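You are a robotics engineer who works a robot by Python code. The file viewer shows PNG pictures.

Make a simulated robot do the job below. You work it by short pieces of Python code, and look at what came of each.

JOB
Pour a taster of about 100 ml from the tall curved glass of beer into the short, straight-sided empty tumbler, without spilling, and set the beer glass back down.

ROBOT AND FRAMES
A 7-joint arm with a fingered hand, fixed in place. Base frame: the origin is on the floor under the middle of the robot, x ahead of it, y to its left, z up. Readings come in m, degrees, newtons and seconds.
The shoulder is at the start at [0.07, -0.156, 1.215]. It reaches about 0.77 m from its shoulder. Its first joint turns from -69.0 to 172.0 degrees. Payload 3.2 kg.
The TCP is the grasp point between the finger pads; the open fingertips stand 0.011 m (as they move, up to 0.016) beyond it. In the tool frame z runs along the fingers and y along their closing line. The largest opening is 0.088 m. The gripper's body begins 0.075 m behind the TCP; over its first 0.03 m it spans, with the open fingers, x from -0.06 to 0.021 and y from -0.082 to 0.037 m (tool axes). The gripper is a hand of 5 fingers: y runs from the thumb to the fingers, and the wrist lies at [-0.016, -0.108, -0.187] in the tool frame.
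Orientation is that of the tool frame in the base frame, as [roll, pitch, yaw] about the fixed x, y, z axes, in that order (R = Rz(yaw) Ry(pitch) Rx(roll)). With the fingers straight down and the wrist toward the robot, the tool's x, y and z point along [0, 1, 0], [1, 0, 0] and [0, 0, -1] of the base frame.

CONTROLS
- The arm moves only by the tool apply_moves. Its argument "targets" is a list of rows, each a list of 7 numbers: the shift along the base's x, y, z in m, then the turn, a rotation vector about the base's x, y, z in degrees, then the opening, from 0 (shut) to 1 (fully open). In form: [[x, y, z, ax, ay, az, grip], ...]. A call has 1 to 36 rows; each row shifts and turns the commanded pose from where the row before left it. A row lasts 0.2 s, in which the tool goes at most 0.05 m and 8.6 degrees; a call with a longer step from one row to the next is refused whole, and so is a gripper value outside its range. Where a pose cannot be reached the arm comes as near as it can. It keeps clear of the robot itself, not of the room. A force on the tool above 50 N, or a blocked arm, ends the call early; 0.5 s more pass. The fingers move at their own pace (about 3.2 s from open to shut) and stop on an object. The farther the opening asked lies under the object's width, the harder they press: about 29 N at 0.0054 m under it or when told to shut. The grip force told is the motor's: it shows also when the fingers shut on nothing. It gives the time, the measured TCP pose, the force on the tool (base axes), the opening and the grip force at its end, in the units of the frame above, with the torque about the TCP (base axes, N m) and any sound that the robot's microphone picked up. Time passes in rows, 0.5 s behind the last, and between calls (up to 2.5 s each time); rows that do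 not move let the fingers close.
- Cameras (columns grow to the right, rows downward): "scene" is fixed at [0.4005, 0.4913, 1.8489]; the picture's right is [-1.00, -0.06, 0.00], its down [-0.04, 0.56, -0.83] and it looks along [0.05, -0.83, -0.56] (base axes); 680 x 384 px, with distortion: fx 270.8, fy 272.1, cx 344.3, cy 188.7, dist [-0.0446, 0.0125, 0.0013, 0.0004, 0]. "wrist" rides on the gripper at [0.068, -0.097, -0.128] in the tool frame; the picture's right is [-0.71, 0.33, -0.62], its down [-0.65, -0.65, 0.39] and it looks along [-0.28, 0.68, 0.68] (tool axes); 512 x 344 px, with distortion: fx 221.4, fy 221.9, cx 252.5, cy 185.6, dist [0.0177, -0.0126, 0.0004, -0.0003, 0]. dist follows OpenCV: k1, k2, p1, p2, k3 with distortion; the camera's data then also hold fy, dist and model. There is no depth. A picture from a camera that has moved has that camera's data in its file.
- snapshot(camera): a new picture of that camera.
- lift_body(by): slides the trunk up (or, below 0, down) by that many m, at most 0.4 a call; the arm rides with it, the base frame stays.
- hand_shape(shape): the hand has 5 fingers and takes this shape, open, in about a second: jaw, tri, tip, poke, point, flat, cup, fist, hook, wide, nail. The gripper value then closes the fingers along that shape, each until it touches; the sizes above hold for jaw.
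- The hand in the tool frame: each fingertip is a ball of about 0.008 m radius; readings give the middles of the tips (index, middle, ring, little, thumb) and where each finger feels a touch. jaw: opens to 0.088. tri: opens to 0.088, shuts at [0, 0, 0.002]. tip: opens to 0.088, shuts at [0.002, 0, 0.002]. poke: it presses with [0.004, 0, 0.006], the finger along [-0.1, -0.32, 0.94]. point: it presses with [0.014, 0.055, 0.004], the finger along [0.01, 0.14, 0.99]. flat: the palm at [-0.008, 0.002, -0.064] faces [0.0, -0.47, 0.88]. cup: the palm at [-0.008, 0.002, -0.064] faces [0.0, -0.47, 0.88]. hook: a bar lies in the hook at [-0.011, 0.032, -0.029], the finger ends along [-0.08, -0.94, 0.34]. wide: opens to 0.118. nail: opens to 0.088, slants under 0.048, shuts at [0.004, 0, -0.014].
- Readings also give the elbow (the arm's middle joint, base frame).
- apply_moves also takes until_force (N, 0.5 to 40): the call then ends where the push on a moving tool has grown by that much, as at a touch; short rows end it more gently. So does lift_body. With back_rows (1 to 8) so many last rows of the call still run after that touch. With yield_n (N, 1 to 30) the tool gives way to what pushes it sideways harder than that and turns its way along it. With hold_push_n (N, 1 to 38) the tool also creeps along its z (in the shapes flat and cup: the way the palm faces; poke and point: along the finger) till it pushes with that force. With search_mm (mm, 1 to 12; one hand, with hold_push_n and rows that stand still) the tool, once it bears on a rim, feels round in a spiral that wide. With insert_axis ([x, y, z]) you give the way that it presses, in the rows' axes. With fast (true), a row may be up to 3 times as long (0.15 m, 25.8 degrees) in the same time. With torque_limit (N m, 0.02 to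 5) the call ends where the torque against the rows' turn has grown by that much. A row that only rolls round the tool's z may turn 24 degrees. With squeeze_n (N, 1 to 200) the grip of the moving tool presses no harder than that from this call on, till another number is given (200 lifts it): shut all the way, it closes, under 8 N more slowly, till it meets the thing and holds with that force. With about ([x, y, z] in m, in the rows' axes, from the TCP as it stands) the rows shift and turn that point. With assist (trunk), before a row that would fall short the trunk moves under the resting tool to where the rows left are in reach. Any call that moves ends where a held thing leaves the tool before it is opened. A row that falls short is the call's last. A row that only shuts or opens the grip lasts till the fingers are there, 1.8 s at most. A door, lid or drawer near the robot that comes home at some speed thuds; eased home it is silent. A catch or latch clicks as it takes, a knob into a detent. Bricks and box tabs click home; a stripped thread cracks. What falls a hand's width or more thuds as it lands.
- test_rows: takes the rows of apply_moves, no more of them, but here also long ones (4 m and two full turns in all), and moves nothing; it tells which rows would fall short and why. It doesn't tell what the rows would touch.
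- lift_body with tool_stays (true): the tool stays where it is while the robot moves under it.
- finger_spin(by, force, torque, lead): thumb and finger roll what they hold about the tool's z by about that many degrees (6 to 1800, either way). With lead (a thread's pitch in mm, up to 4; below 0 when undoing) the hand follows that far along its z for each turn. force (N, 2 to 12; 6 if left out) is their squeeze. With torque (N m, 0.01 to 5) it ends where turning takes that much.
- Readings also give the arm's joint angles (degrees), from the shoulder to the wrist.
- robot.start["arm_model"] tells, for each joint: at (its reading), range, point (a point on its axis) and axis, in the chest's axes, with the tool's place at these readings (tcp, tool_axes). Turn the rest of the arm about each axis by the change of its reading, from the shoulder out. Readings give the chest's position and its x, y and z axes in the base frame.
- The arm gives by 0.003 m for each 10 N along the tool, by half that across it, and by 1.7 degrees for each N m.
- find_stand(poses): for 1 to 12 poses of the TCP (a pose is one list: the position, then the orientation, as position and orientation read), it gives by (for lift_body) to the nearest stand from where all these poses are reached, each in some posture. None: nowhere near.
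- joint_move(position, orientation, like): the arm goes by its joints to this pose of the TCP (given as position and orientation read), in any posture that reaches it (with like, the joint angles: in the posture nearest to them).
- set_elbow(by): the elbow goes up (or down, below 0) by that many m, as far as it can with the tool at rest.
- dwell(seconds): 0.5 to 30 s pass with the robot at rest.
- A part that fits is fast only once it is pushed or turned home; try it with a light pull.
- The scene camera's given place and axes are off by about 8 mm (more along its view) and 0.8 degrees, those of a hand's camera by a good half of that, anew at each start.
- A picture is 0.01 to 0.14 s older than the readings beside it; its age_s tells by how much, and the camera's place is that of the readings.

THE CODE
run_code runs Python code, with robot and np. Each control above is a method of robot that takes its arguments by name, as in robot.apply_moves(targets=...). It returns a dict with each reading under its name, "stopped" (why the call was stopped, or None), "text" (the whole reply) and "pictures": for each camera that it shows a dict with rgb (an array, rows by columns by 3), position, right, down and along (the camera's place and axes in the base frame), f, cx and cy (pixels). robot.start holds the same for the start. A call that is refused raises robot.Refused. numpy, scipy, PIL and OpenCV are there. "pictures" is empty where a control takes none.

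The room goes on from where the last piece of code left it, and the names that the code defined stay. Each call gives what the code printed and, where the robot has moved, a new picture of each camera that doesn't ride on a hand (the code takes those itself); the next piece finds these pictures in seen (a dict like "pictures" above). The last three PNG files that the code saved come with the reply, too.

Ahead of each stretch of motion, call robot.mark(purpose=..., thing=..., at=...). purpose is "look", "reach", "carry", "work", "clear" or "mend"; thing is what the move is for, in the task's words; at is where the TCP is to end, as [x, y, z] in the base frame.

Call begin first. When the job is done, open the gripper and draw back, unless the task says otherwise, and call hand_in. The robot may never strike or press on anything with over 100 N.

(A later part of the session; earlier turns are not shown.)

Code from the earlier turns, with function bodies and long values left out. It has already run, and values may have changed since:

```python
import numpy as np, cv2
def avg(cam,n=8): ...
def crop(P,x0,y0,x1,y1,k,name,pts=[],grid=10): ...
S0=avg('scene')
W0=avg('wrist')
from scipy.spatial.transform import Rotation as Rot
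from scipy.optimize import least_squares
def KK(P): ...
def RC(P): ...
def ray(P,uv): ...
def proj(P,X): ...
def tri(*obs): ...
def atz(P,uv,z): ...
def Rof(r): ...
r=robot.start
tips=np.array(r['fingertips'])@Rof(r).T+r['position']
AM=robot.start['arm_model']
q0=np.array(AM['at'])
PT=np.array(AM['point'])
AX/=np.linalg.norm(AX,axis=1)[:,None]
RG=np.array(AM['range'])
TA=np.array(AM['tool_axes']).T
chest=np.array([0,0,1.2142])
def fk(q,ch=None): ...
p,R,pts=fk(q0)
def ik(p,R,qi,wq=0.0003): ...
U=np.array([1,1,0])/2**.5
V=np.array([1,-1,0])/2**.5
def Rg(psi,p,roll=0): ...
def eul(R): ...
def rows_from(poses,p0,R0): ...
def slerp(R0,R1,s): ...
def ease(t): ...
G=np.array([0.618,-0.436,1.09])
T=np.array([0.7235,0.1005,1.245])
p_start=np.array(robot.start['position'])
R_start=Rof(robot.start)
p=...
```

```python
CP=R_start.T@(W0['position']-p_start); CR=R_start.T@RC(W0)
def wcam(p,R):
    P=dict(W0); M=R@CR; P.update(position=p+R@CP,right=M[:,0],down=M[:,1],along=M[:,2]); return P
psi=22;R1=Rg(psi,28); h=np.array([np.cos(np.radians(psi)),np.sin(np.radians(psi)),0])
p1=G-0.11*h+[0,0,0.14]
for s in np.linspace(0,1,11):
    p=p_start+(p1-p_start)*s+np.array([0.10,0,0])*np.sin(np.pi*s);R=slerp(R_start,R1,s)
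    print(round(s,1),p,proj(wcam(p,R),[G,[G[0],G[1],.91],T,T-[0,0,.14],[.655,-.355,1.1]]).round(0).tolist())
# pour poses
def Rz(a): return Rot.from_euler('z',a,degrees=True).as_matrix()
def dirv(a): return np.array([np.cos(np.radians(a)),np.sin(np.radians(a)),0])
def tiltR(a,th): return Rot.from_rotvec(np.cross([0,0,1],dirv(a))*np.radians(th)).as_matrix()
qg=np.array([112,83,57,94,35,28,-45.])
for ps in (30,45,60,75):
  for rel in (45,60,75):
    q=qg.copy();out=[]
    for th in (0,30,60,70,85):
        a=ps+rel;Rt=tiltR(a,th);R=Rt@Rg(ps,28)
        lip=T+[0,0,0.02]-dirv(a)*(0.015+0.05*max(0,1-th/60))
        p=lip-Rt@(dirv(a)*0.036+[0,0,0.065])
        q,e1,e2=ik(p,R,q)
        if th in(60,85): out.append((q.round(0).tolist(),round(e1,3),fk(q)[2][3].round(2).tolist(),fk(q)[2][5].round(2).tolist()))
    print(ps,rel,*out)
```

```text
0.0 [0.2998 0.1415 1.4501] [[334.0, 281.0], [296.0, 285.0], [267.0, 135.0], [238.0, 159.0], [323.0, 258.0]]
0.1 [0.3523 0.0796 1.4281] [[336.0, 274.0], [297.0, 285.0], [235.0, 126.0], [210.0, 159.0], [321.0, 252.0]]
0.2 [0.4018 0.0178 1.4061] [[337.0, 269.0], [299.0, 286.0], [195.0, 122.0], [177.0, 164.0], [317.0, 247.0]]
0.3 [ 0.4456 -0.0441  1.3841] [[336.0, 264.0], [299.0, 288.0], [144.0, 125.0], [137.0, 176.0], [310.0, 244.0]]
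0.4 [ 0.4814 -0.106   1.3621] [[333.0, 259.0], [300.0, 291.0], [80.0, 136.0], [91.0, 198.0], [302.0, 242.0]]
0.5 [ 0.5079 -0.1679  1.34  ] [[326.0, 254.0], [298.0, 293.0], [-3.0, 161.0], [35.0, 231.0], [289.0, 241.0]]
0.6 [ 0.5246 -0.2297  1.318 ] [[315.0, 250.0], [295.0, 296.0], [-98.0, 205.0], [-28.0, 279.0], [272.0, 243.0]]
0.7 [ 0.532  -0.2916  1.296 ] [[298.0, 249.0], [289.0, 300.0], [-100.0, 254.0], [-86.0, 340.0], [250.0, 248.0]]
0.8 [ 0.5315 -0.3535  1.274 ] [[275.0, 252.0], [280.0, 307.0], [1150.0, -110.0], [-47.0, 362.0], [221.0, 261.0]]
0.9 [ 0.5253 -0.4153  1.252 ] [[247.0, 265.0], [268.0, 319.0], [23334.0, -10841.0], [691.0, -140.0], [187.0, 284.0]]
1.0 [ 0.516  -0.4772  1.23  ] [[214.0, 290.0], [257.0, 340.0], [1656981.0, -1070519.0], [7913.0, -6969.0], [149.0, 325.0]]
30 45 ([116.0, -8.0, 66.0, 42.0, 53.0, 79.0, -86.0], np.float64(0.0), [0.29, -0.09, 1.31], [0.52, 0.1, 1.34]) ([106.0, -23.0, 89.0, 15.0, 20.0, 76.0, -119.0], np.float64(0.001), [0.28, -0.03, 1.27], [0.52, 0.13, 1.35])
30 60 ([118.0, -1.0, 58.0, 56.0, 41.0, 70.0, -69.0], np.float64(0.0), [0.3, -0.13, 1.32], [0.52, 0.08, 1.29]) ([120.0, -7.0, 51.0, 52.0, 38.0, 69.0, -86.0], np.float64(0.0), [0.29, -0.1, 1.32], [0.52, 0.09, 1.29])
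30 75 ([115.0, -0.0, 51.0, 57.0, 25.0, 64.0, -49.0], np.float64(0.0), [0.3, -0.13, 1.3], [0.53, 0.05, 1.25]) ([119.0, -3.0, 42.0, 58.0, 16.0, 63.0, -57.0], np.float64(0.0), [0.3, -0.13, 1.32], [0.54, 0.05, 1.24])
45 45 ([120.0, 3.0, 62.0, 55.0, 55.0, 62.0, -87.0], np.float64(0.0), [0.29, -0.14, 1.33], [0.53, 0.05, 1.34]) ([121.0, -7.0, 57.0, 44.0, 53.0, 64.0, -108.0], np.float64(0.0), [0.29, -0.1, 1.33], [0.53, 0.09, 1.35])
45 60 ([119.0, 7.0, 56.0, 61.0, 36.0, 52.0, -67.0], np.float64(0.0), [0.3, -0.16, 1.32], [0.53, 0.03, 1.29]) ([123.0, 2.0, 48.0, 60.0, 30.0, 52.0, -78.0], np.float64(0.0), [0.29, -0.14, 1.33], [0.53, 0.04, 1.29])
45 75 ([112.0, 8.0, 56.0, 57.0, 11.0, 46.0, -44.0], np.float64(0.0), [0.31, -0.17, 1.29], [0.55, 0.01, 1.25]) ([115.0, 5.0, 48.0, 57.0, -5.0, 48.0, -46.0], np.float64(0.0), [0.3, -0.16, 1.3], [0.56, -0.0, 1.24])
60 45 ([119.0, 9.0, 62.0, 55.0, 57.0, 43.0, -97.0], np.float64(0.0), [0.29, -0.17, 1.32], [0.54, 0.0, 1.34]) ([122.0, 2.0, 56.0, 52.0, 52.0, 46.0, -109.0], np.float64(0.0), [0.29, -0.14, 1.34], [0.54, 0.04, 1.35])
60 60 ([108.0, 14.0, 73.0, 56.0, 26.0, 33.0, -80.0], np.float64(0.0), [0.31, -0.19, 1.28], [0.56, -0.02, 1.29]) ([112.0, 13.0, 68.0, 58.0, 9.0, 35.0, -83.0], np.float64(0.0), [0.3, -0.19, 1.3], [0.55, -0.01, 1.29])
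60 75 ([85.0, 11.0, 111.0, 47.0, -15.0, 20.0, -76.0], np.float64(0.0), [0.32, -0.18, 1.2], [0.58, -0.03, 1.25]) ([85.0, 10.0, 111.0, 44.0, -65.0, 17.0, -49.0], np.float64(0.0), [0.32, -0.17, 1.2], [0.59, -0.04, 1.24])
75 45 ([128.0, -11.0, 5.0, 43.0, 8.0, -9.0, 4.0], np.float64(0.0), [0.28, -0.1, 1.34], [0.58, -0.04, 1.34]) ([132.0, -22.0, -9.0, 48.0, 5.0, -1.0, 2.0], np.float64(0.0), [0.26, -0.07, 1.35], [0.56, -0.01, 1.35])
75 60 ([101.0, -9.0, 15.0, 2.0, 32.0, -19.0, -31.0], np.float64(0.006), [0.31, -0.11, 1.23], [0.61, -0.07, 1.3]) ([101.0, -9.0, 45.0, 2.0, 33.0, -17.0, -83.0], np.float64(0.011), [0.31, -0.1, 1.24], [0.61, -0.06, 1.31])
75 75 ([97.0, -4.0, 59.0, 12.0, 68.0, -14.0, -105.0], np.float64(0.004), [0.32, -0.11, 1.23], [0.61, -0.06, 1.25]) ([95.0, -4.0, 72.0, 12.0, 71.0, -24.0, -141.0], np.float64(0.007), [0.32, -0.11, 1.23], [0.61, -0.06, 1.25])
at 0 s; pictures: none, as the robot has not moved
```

```python
for psi,pit in ((22,28),(18,36)):
  R=Rg(psi,pit)
  for p in ([.5,-.33,1.27],[.48,-.36,1.25],[.46,-.38,1.25],[.48,-.40,1.23],[.46,-.42,1.22],[.5,-.44,1.2],[.44,-.34,1.26]):
    p=np.array(p);q,e1,e2=ik(p,R,np.array([138,100,70,110,60,60,-85.]))
    print(psi,pit,p,proj(wcam(p,R),[G+[0,0,.06],G,[G[0],G[1],.95],[.655,-.355,1.1]]).round(0).tolist(),q.round(0),fk(q)[2][3])
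```

```text
22 28 [ 0.5  -0.33  1.27] [[267.0, 205.0], [277.0, 228.0], [294.0, 270.0], [232.0, 250.0]] [140. 102.  71. 128.  54.  70. -63.] [ 0.0611 -0.4042  1.1903]
22 28 [ 0.48 -0.36  1.25] [[243.0, 205.0], [255.0, 229.0], [277.0, 272.0], [207.0, 252.0]] [139. 111.  72. 129.  54.  67. -70.] [ 0.0337 -0.3969  1.1602]
22 28 [ 0.46 -0.38  1.25] [[227.0, 210.0], [240.0, 233.0], [264.0, 275.0], [192.0, 256.0]] [139. 117.  75. 130.  58.  67. -77.] [ 0.0184 -0.3899  1.1443]
22 28 [ 0.48 -0.4   1.23] [[221.0, 213.0], [236.0, 239.0], [262.0, 283.0], [183.0, 264.0]] [137. 116.  71. 125.  56.  61. -78.] [ 0.0203 -0.3912  1.1472]
22 28 [ 0.46 -0.42  1.22] [[200.0, 214.0], [217.0, 239.0], [247.0, 283.0], [163.0, 265.0]] [137. 121.  73. 125.  58.  60. -84.] [ 0.0027 -0.3815  1.1312]
22 28 [ 0.5  -0.44  1.2 ] [[198.0, 223.0], [218.0, 252.0], [251.0, 299.0], [155.0, 282.0]] [136. 115.  67. 116.  56.  51. -82.] [ 0.0224 -0.3923  1.1496]
22 28 [ 0.44 -0.34  1.26] [[238.0, 196.0], [249.0, 218.0], [270.0, 259.0], [206.0, 238.0]] [140. 117.  77. 138.  58.  74. -71.] [ 0.0184 -0.3895  1.1431]
18 36 [ 0.5  -0.33  1.27] [[250.0, 202.0], [257.0, 225.0], [269.0, 266.0], [211.0, 246.0]] [140.  94.  72. 124.  56.  80. -63.] [ 0.0828 -0.4052  1.2166]
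18 36 [ 0.48 -0.36  1.25] [[227.0, 201.0], [236.0, 225.0], [252.0, 267.0], [186.0, 248.0]] [139. 104.  73. 127.  55.  78. -69.] [ 0.0551 -0.4034  1.1853]
18 36 [ 0.46 -0.38  1.25] [[209.0, 205.0], [220.0, 229.0], [240.0, 270.0], [169.0, 252.0]] [139. 109.  76. 128.  57.  78. -75.] [ 0.0388 -0.3992  1.1682]
18 36 [ 0.48 -0.4   1.23] [[204.0, 209.0], [217.0, 235.0], [238.0, 278.0], [160.0, 260.0]] [137. 109.  73. 123.  55.  72. -76.] [ 0.0394 -0.3995  1.1691]
18 36 [ 0.46 -0.42  1.22] [[182.0, 209.0], [198.0, 235.0], [223.0, 279.0], [138.0, 261.0]] [137. 115.  75. 124.  56.  70. -81.] [ 0.0202 -0.3923  1.1513]
18 36 [ 0.5  -0.44  1.2 ] [[183.0, 219.0], [200.0, 248.0], [228.0, 294.0], [131.0, 280.0]] [135. 109.  68. 115.  54.  62. -79.] [ 0.0387 -0.3993  1.1684]
18 36 [ 0.44 -0.34  1.26] [[220.0, 191.0], [229.0, 214.0], [245.0, 255.0], [183.0, 233.0]] [141. 108.  78. 135.  58.  85. -69.] [ 0.0417 -0.4001  1.1708]
at 0 s; pictures: none, as the robot has not moved
```

```python
cmd={'p':p_start.copy(),'R':R_start.copy(),'g':1.0}
LOG=[]
def show(r):
    print(r['text']); print('stopped:',r['stopped'])
def go(poses,test=True,**kw):
    rows=rows_from(poses,cmd['p'],cmd['R'])
    if test:
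        t=robot.test_rows(targets=rows)
        if not t['text'].startswith('every row is in reach'): print(t['text']); return None
    r=robot.apply_moves(targets=rows,**kw); LOG.append(r)
    if r['stopped'] is None: cmd.update(p=np.array(poses[-1][0]),R=poses[-1][1],g=poses[-1][2])
    else: cmd.update(p=np.array(r['position']),R=Rof(r))
    show(r); return r
pW=np.array([0.50,-0.39,1.25]);RW=Rg(18,36)
def pathA(s): return p_start+(pW-p_start)*s+np.array([0.08,0,0])*np.sin(np.pi*s),slerp(R_start,RW,s),1.0
robot.mark(purpose='reach',thing='tall curved glass of beer',at=[0.618,-0.436,1.09])
r=robot.hand_shape(shape='wide');show(r)
N=10
r=go([pathA(0.42*ease(i/N)) for i in range(1,N+1)])
r1=r;W1=avg('wrist');S1=avg('scene')
crop(W1,0,0,512,344,3,'w.png',grid=50);
```

```text
time_s: 0.9
position: [0.2997, 0.1415, 1.4501]
orientation: [-180.0, -0.2, 89.9]
force: [-0.2, 1.8, 0.7]
wrist_torque: [-0.01, 0.0, 0.0]
finger_gap: 0.117
gripper_force: 0.1
shape: wide
fingertips: [[0.0084, 0.0637, -0.0102], [-0.0096, 0.066, -0.006], [-0.0285, 0.0642, -0.0084], [-0.0481, 0.0582, -0.0277], [0.0007, -0.0675, -0.0036]]
joint angles: [159.7, -4.7, 97.2, 50.9, 114.3, 112.8, -117.2]
elbow: [0.1513, -0.1095, 1.4469]
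trunk travel left (down, up): [-0.84, 0.0]
chest position: [0.0, -0.0001, 1.2142]
chest axes: [[1.0, 0.0, -0.0001], [0.0, 1.0, 0.0002], [0.0001, -0.0002, 1.0]]
stopped: None
time_s: 4.2
position: [0.4617, -0.0821, 1.367]
orientation: [170.7, -21.9, 63.7]
force: [-0.5, -0.6, -0.3]
wrist_torque: [0.01, 0.03, 0.0]
finger_gap: 0.1177
gripper_force: 0.1
shape: wide
fingertips: [[0.0093, 0.0644, -0.0109], [-0.0098, 0.0668, -0.0061], [-0.0284, 0.0654, -0.011], [-0.0484, 0.0599, -0.0313], [0.0007, -0.0675, -0.0036]]
joint angles: [149.2, 47.7, 81.7, 103.3, 92.6, 91.5, -91.6]
elbow: [0.1696, -0.3206, 1.3703]
joints allow a turn about the tool's z of: [80.0, -70.0]
trunk travel left (down, up): [-0.84, 0.0]
chest position: [0.0007, -0.0016, 1.2147]
chest axes: [[1.0, 0.0, -0.0003], [0.0, 1.0, 0.0011], [0.0003, -0.0011, 1.0]]
stopped: None
at 4 s; pictures: scene, w.png
```

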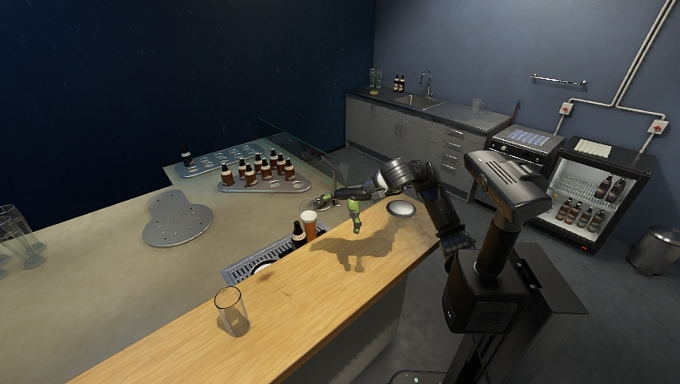

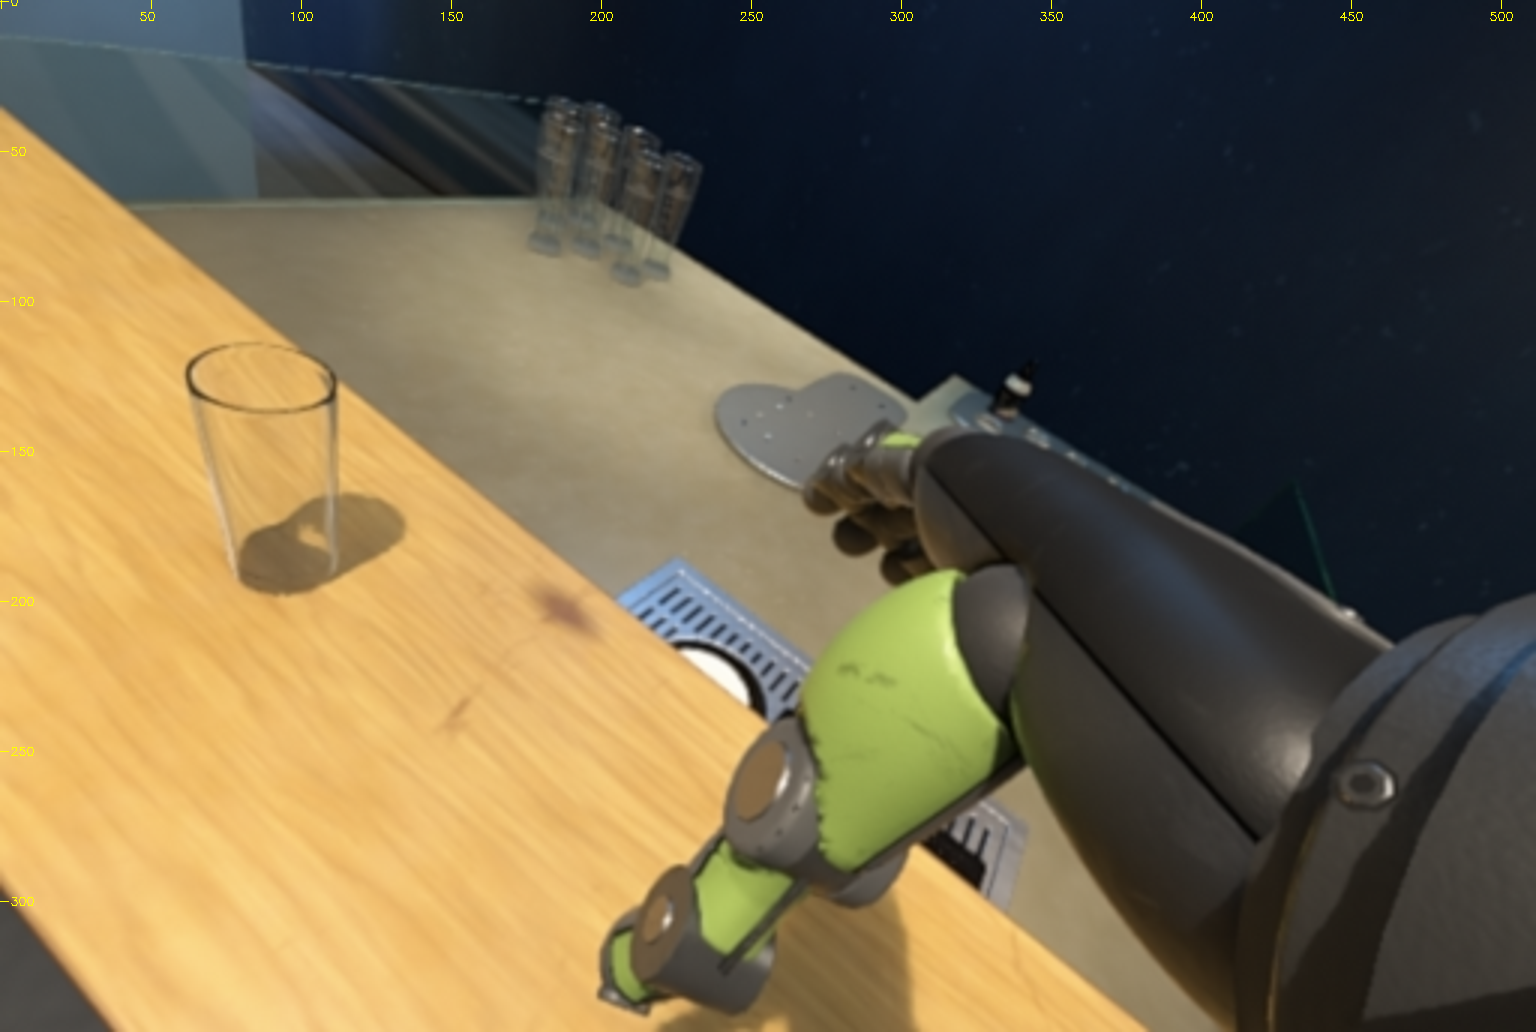

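```python
q=q0.copy()
for s in np.linspace(0,1,51)[1:]:
    p,R,_=pathA(s);q,_,_=ik(p,R,q)
    if abs(s-.42)<1e-6 or s==1: print(q.round(1),fk(q)[2][3])
N=12
r=go([pathA(0.42+0.58*ease(i/N)) for i in range(1,N+1)])
r2=r;W2=avg('wrist');S2=avg('scene')
crop(W2,0,0,512,344,3,'w.png',grid=50);crop(W1,50,105,145,205,10,'a.png');crop(S2,270,130,490,290,6,'b.png',grid=20);
```

```text
[149.1  48.3  81.8 104.   92.5  91.3 -91.2] [ 0.169  -0.3225  1.372 ]
[141.6 101.6  69.1 118.9  55.2  73.3 -73.3] [ 0.0627 -0.4042  1.1894]
time_s: 6.9
position: [0.501, -0.3917, 1.2513]
orientation: [-179.9, -54.2, 18.1]
force: [-0.4, -0.2, 0.1]
wrist_torque: [0.03, -0.04, -0.03]
finger_gap: 0.1177
gripper_force: 0.1
shape: wide
fingertips: [[0.0093, 0.0644, -0.0109], [-0.0098, 0.0668, -0.0061], [-0.0284, 0.0654, -0.011], [-0.0484, 0.0599, -0.0313], [0.0007, -0.0675, -0.0036]]
joint angles: [144.2, 101.4, 67.0, 118.9, 55.2, 73.8, -73.4]
elbow: [0.0634, -0.4023, 1.1899]
joints allow a turn about the tool's z of: [290.0, -60.0]
trunk travel left (down, up): [-0.84, 0.0]
chest position: [-0.0004, -0.0028, 1.2144]
chest axes: [[1.0, 0.0, -0.0001], [0.0, 1.0, 0.002], [0.0001, -0.002, 1.0]]
stopped: None
at 7 s; pictures: scene, w.png, a.png, b.png
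```

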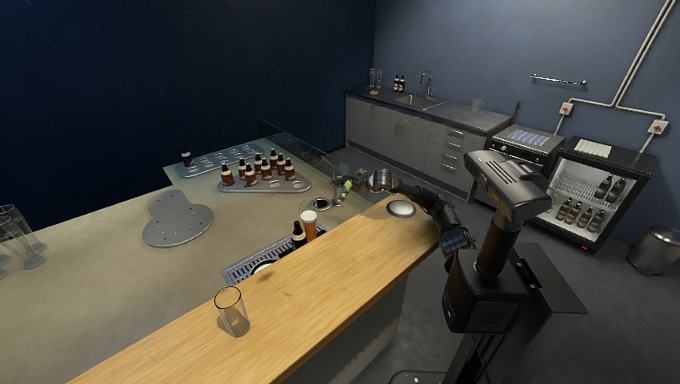

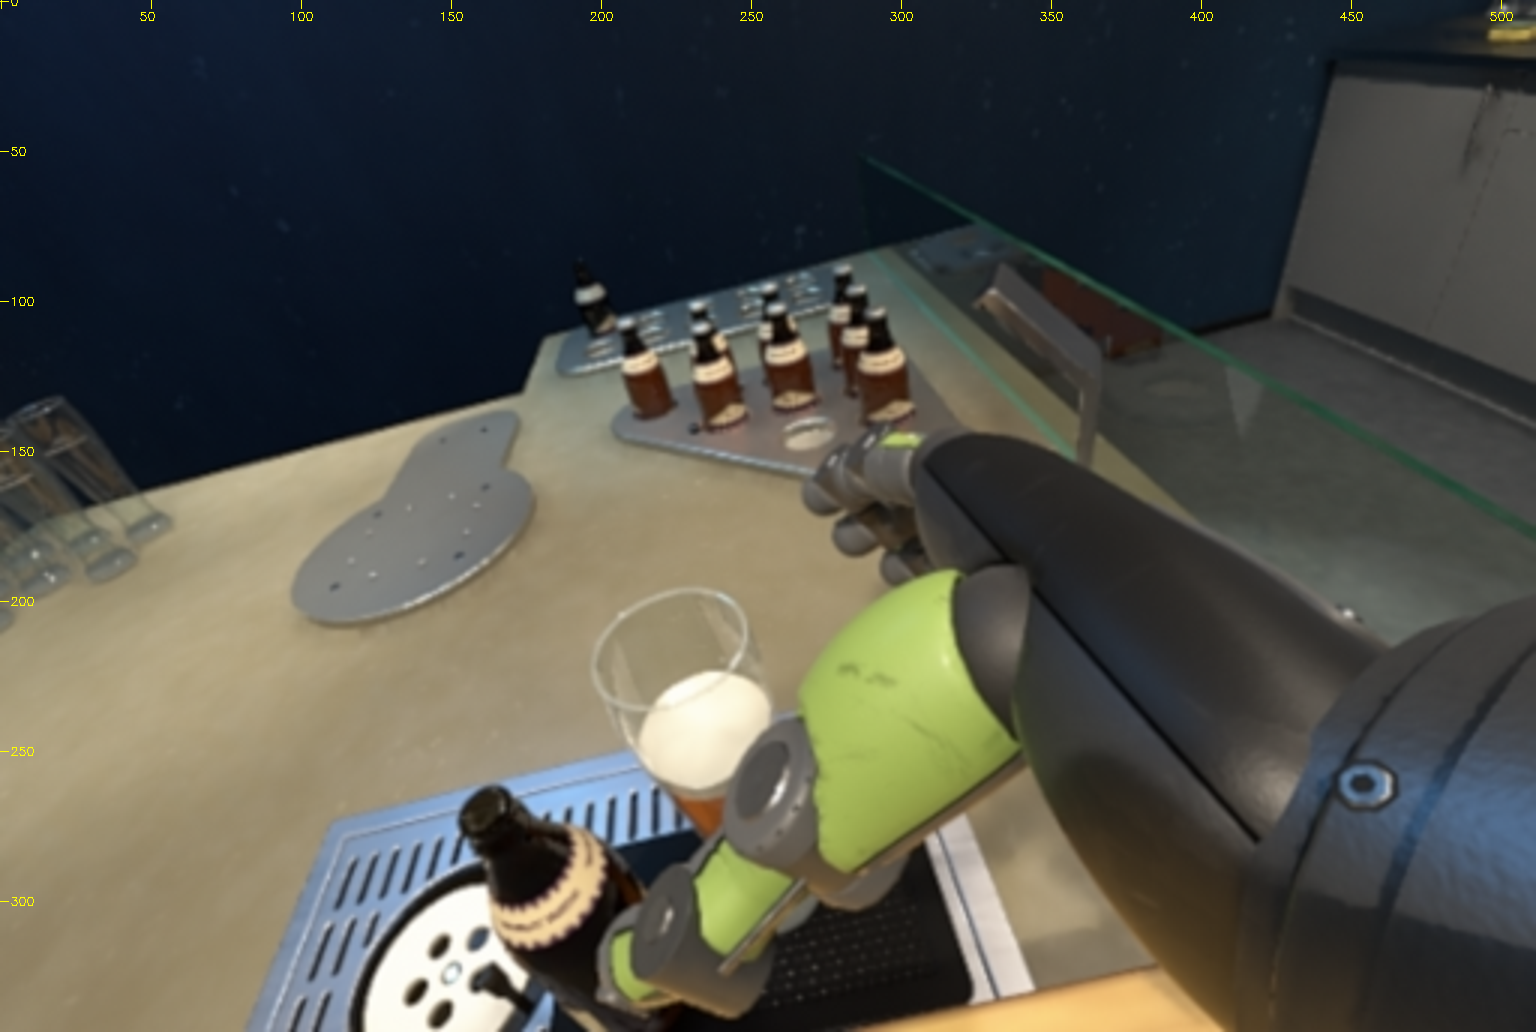

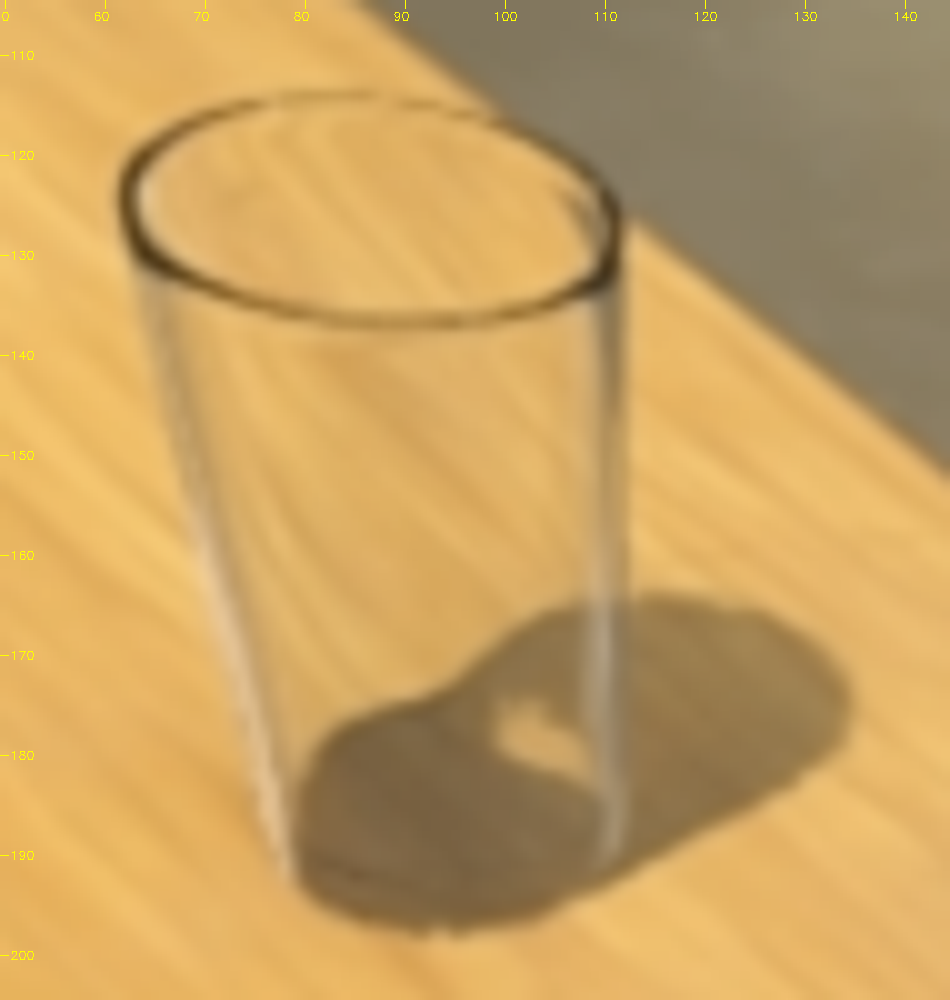

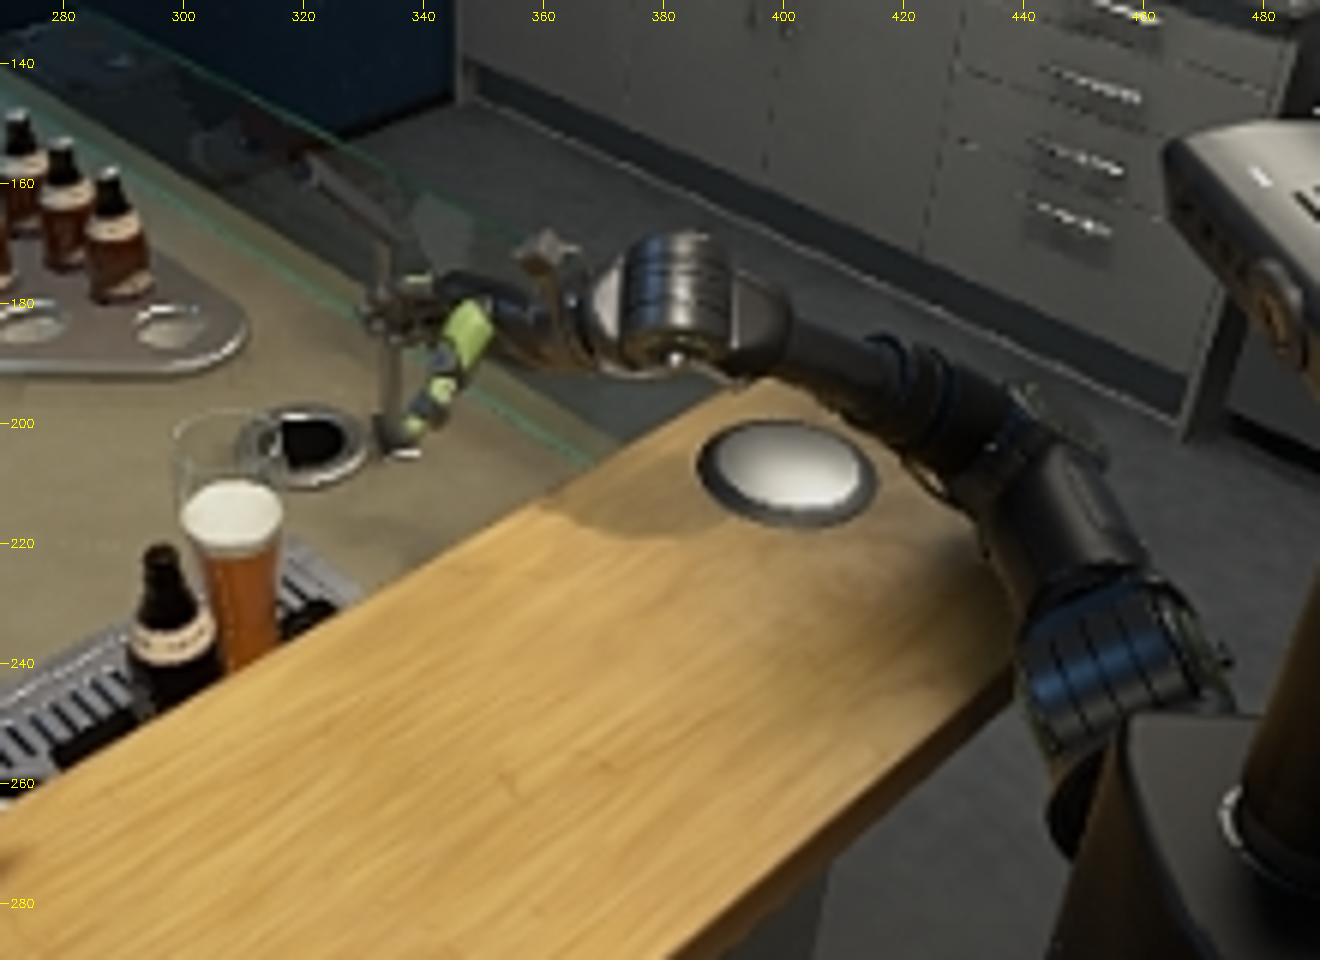

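```python
crop(W2,185,185,285,320,9,'a.png');crop(W2,90,125,190,215,10,'b.png');crop(S0,135,180,225,255,12,'c.png');
```

```text
at 7 s; pictures: a.png, b.png, c.png
```

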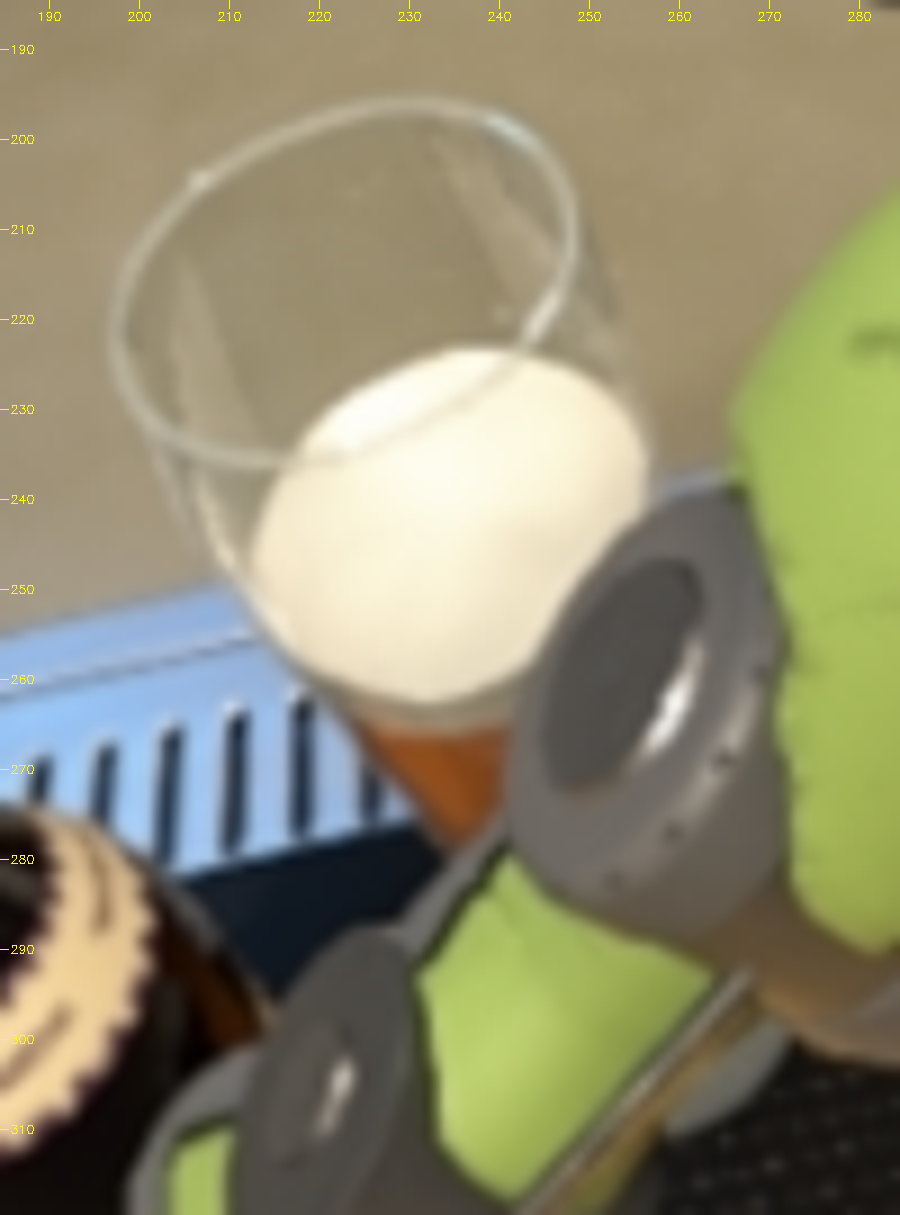

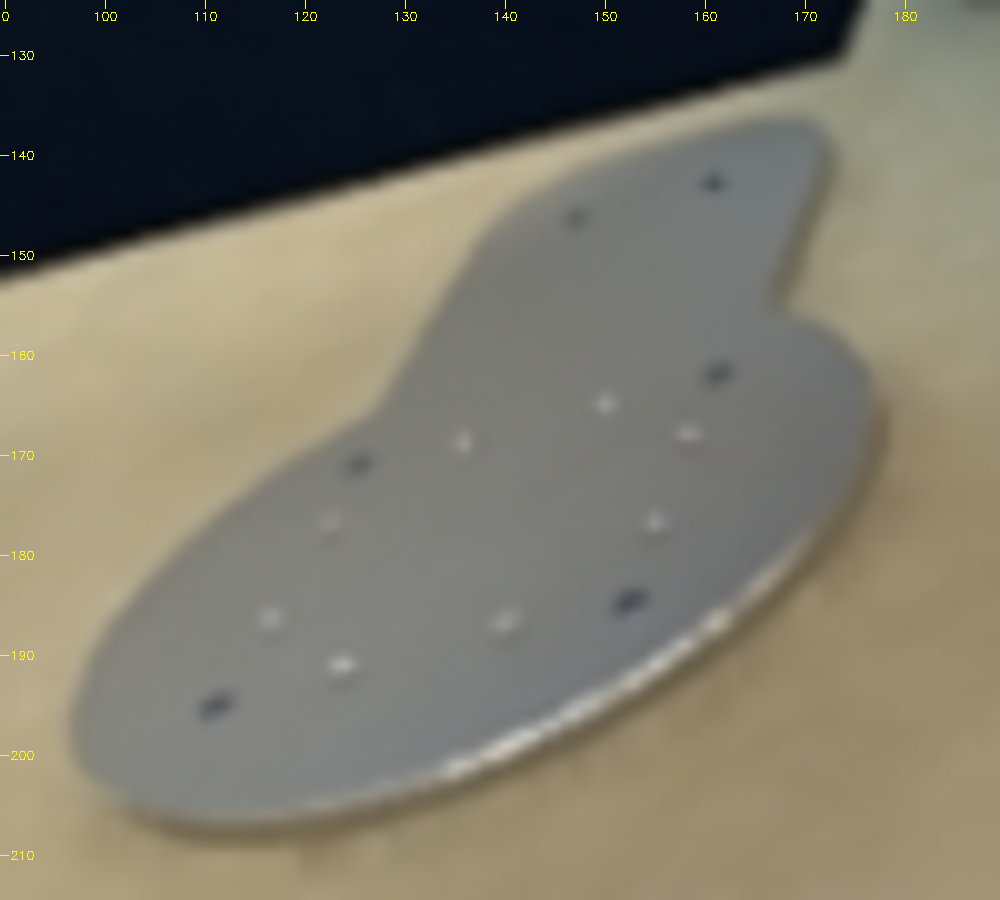

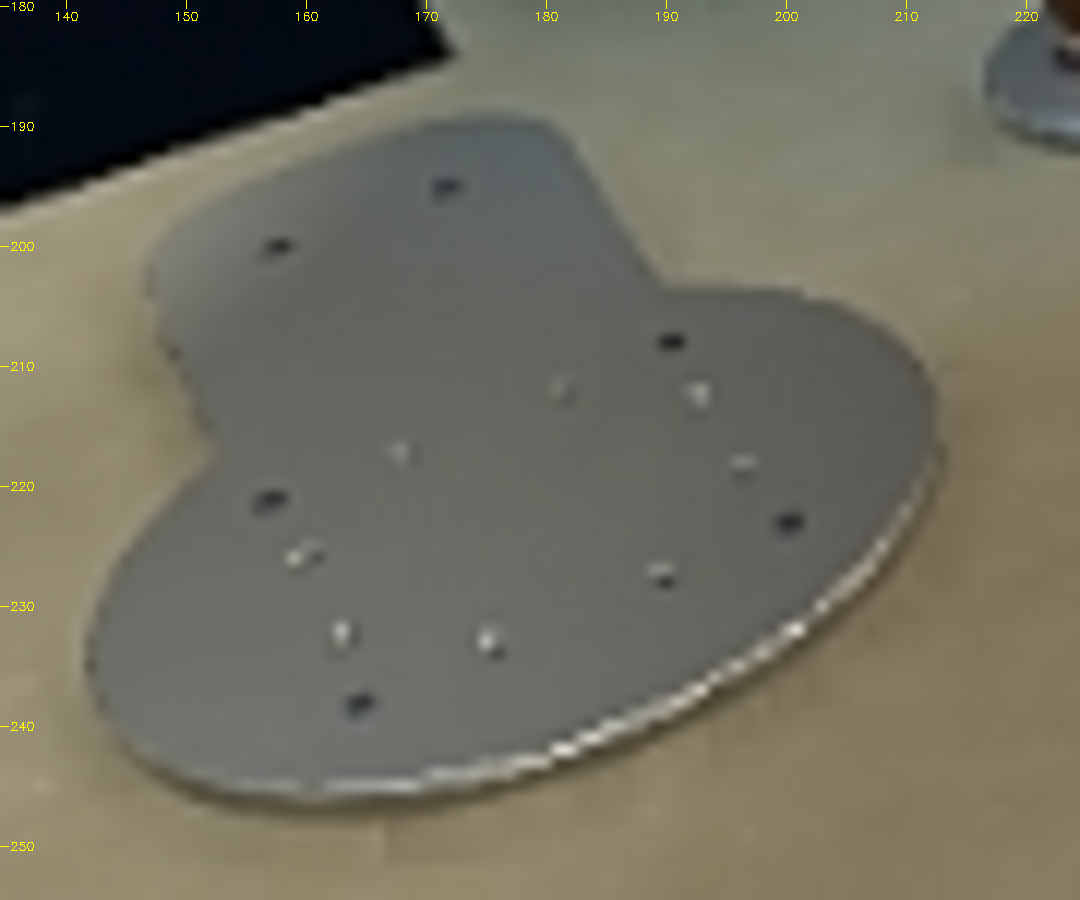

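```python
crop(W1,135,110,315,250,7,'a.png');crop(W2,90,245,230,344,9,'b.png');crop(S0,205,245,305,310,12,'c.png');
```

```text
at 7 s; pictures: a.png, b.png, c.png
```

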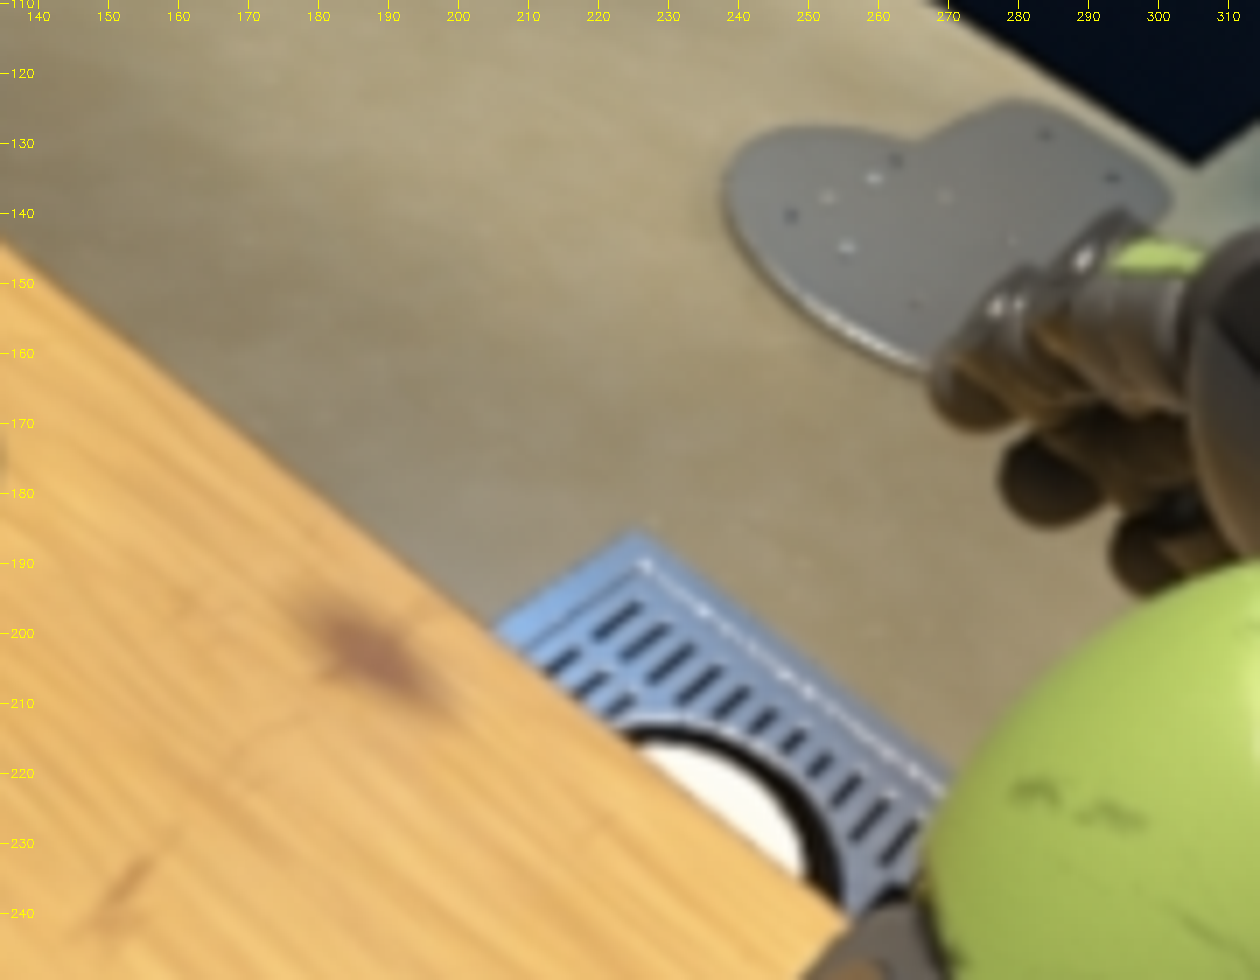

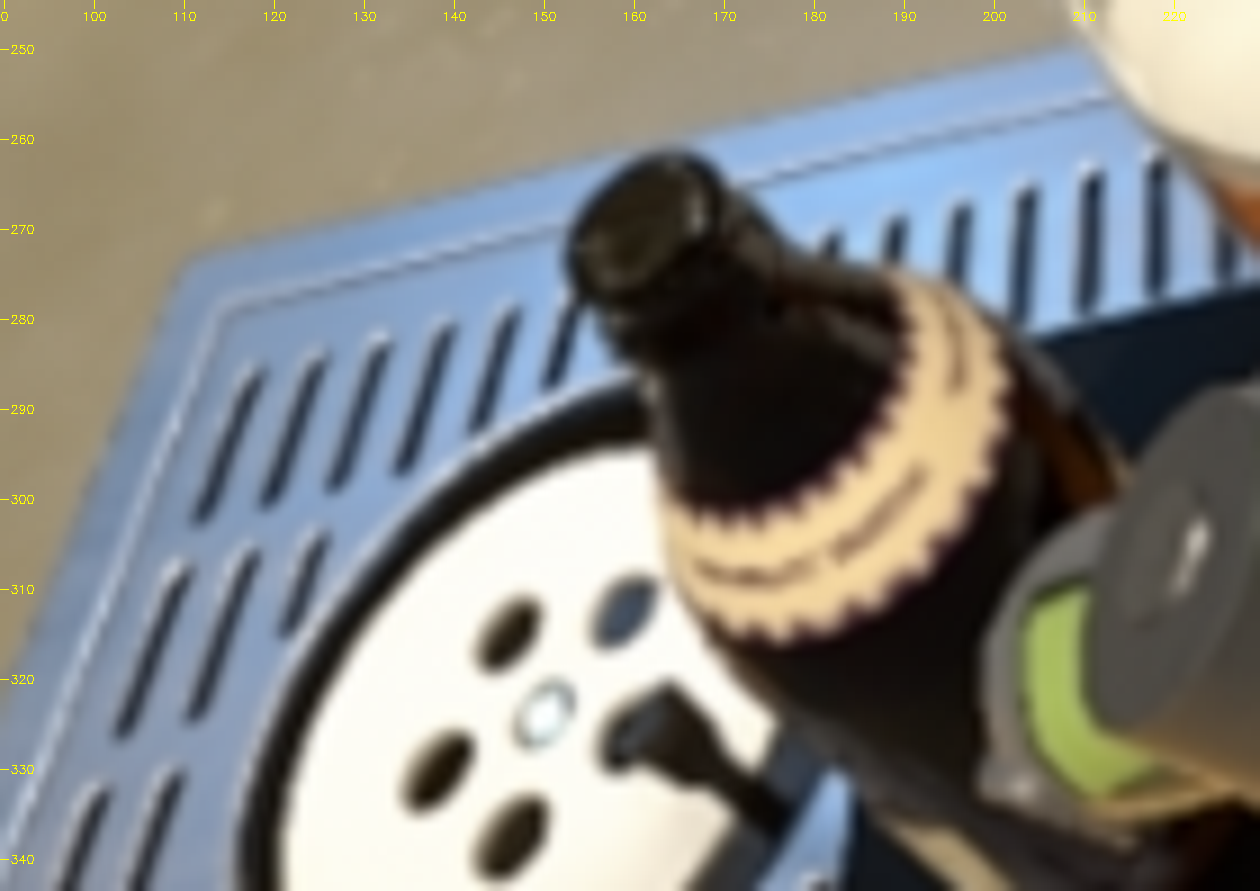

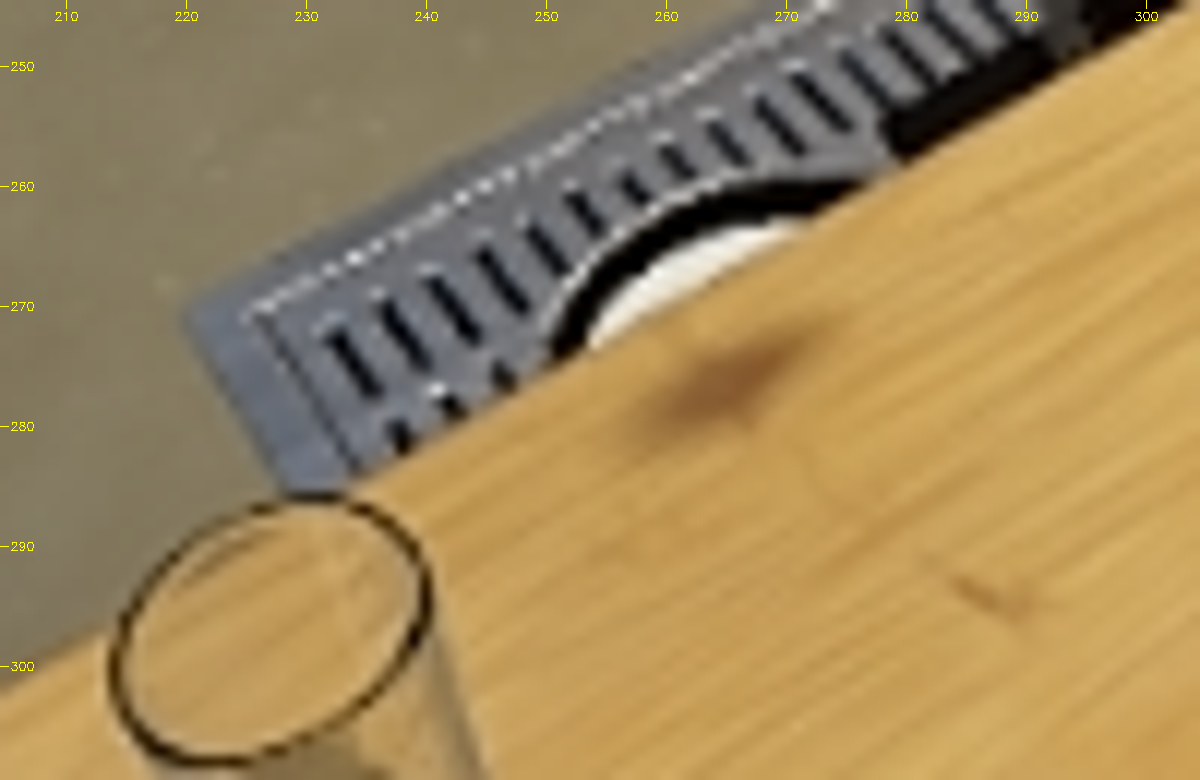

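```python
def cc(x0,y0,k,*P): return [(x0+X/k-.5,y0+Y/k-.5) for X,Y in P]
VIEWS={'S':S0,'W0':W0,'W1':W1,'W2':W2}
PTS={}
def add(view,names,pix):
    for n,p in zip(names,pix): PTS.setdefault(n,[]).append((view,p))
add('S',['h1','h2','h3','h4','h5','h6','cor'],cc(135,180,12,(278,246),(447,187),(270,501),(671,342),(361,704),(790,522),(455,56)))
add('W2',['h1','h2','h3','h4','h5','h6','cor'],cc(90,125,10,(576,218),(713,183),(359,464),(719,374),(216,706),(630,601),(845,62)))
add('W1',['h1','h2','h3','h5','cor','tr','tri','slot','knotB','knot'],cc(135,110,7,(1046,135),(1112,178),(896,160),(792,215),(1195,167),(635,529),(643,565),(617,621),(368,655),(130,885)))
add('S',['tr','tri','slot','knotB','knot'],cc(205,245,12,(180,305),(255,310),(353,363),(735,380),(975,592)))
add('W2',['tr','tri','slot','bot'],cc(90,245,9,(187,263),(222,305),(229,447),(640,226)))
add('S',['bot'],[(296.3,222.2)])
CIR={'trim':[('S',cc(195,270,12,(435,197),(510,222),(546,290),(520,365),(440,435),(335,462),(265,435),(235,370),(270,280),(350,215))),
             ('W0',cc(220,110,13,(580,190),(530,240),(575,355),(700,461),(752,420),(735,310),(625,203))),
             ('W1',cc(50,105,10,(128,200),(160,148),(240,107),(340,95),(440,105),(540,143),(600,195),(611,245),(580,290),(490,317),(400,322),(280,310),(170,270)))],
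     'grim':[('W2',cc(185,185,9,(116,335),(135,255),(200,181),(300,126),(410,103),(505,126),(560,180),(570,235),(540,322),(450,407),(350,452),(260,461),(170,435))),
             ('S',cc(260,180,10,(395,220),(440,191),(500,186),(560,250),(562,220))),
             ('W0',cc(295,250,12,(620,260),(625,370),(683,490)))],
     'foam':[('W2',cc(185,185,9,(252,560),(275,485),(340,407),(420,359),(490,348),(580,372),(635,425),(647,480),(520,672),(430,702),(340,686),(280,640))),
             ('S',cc(260,180,10,(403,362),(425,322),(490,299),(545,313),(570,350),(545,390),(480,411),(425,395))),
             ('W0',cc(295,250,12,(455,252),(415,295),(409,370),(440,470),(515,529),(560,495),(568,410),(535,315)))]}
C0={'trim':[.7235,.1005,1.245,.034],'grim':[.617,-.434,1.15,.036],'foam':[.618,-.436,1.08,.036]}
def corr(P,e):
    Q=dict(P);M=RC(P);M2=M@Rot.from_rotvec(e[3:]).as_matrix()
    Q.update(position=P['position']+M@e[:3],right=M2[:,0],down=M2[:,1],along=M2[:,2]);return Q
ang=np.linspace(0,2*np.pi,361)
def circ(c,n=None):
    return np.c_[c[0]+c[3]*np.cos(ang),c[1]+c[3]*np.sin(ang),np.full(len(ang),c[2])]
def sd(curve,pts):
    out=[]
    for p in pts:
        i=np.argmin(np.linalg.norm(curve[:-1]-p,axis=1));t=curve[i+1]-curve[i-1 if i else -2];t=t/np.linalg.norm(t);d=p-curve[i];out.append(t[0]*d[1]-t[1]*d[0])
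    return np.array(out)
def BA():
    names=list(PTS);cn=list(CIR);wv=[v for v in VIEWS if v!='S']
    x0=np.r_[np.zeros(12),np.concatenate([tri(*[(VIEWS[v],p) for v,p in PTS[n]])[0] for n in names]),np.concatenate([C0[c] for c in cn]),np.zeros(6*len(wv))]
    def cams(x):
        o=len(x)-6*len(wv);d={'S':corr(S0,x[:6])}
        for i,v in enumerate(wv): d[v]=corr(VIEWS[v],x[6:12]+x[o+6*i:o+6*i+6])
        return d
    def f(x):
        cm=cams(x);res=[x[:3]/.006,x[3:6]/np.radians(.6),x[6:9]/.003,x[9:12]/np.radians(.35),x[-6*len(wv):]/np.tile([.0006]*3+[np.radians(.1)]*3,len(wv))]
        for i,n in enumerate(names):
            for v,p in PTS[n]: res.append((proj(cm[v],x[12+3*i:15+3*i])[0]-p)/.4)
        o=12+3*len(names);cs={}
        for i,c in enumerate(cn):
            cs[c]=x[o+4*i:o+4*i+4]
            for v,p in CIR[c]: res.append(sd(proj(cm[v],circ(cs[c])),np.array(p))/.5)
        res.append((cs['grim'][:2]-cs['foam'][:2])/.0005)
        return np.concatenate(res)
    s=least_squares(f,x0,loss='soft_l1',x_scale=.001,diff_step=None);x=s.x
    sg=np.sqrt(np.diag(np.linalg.inv(s.jac.T@s.jac)))
    print('rms',np.sqrt(np.mean(s.fun**2)),np.abs(s.fun).max(),'S',x[:3],np.degrees(x[3:6]),'W',x[6:9],np.degrees(x[9:12]))
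    out={}
    for i,n in enumerate(names): out[n]=x[12+3*i:15+3*i];print(n,out[n])
    o=12+3*len(names)
    for i,c in enumerate(cn): out[c]=x[o+4*i:o+4*i+4];print(c,out[c],sg[o+4*i:o+4*i+4])
    return x[:6],x[6:12],out,cams(x)
eS,eW,O,CM=BA()
```

```text
rms 0.43592259682041673 1.715842466172687 S [-0.0028 -0.0019 -0.0098] [ 0.5895  0.1541 -0.096 ] W [0.0038 0.0006 0.0008] [ 0.2046 -0.382   0.0349]
h1 [ 1.6083 -0.7339  0.9103]
h2 [ 1.5503 -0.7872  0.9117]
h3 [ 1.4862 -0.545   0.9111]
h4 [ 1.3621 -0.6693  0.9115]
h5 [ 1.3624 -0.4226  0.9113]
h6 [ 1.2372 -0.5462  0.9128]
cor [ 1.6434 -0.9334  0.8956]
tr [ 1.0025 -0.2594  0.8986]
tri [ 0.9738 -0.2599  0.9001]
slot [ 0.9294 -0.2409  0.8976]
knotB [ 0.6997 -0.0747  1.1159]
knot [ 0.6175 -0.0154  1.1115]
bot [ 0.6491 -0.3348  1.1328]
trim [0.7258 0.0995 1.2506 0.0314] [0.0045 0.0027 0.0031 0.0004]
grim [ 0.6208 -0.4389  1.1547  0.0384] [0.0048 0.0033 0.0034 0.0006]
foam [ 0.6208 -0.4391  1.0881  0.0376] [0.0047 0.0033 0.0039 0.0006]
at 7 s; pictures: none, as the robot has not moved
```

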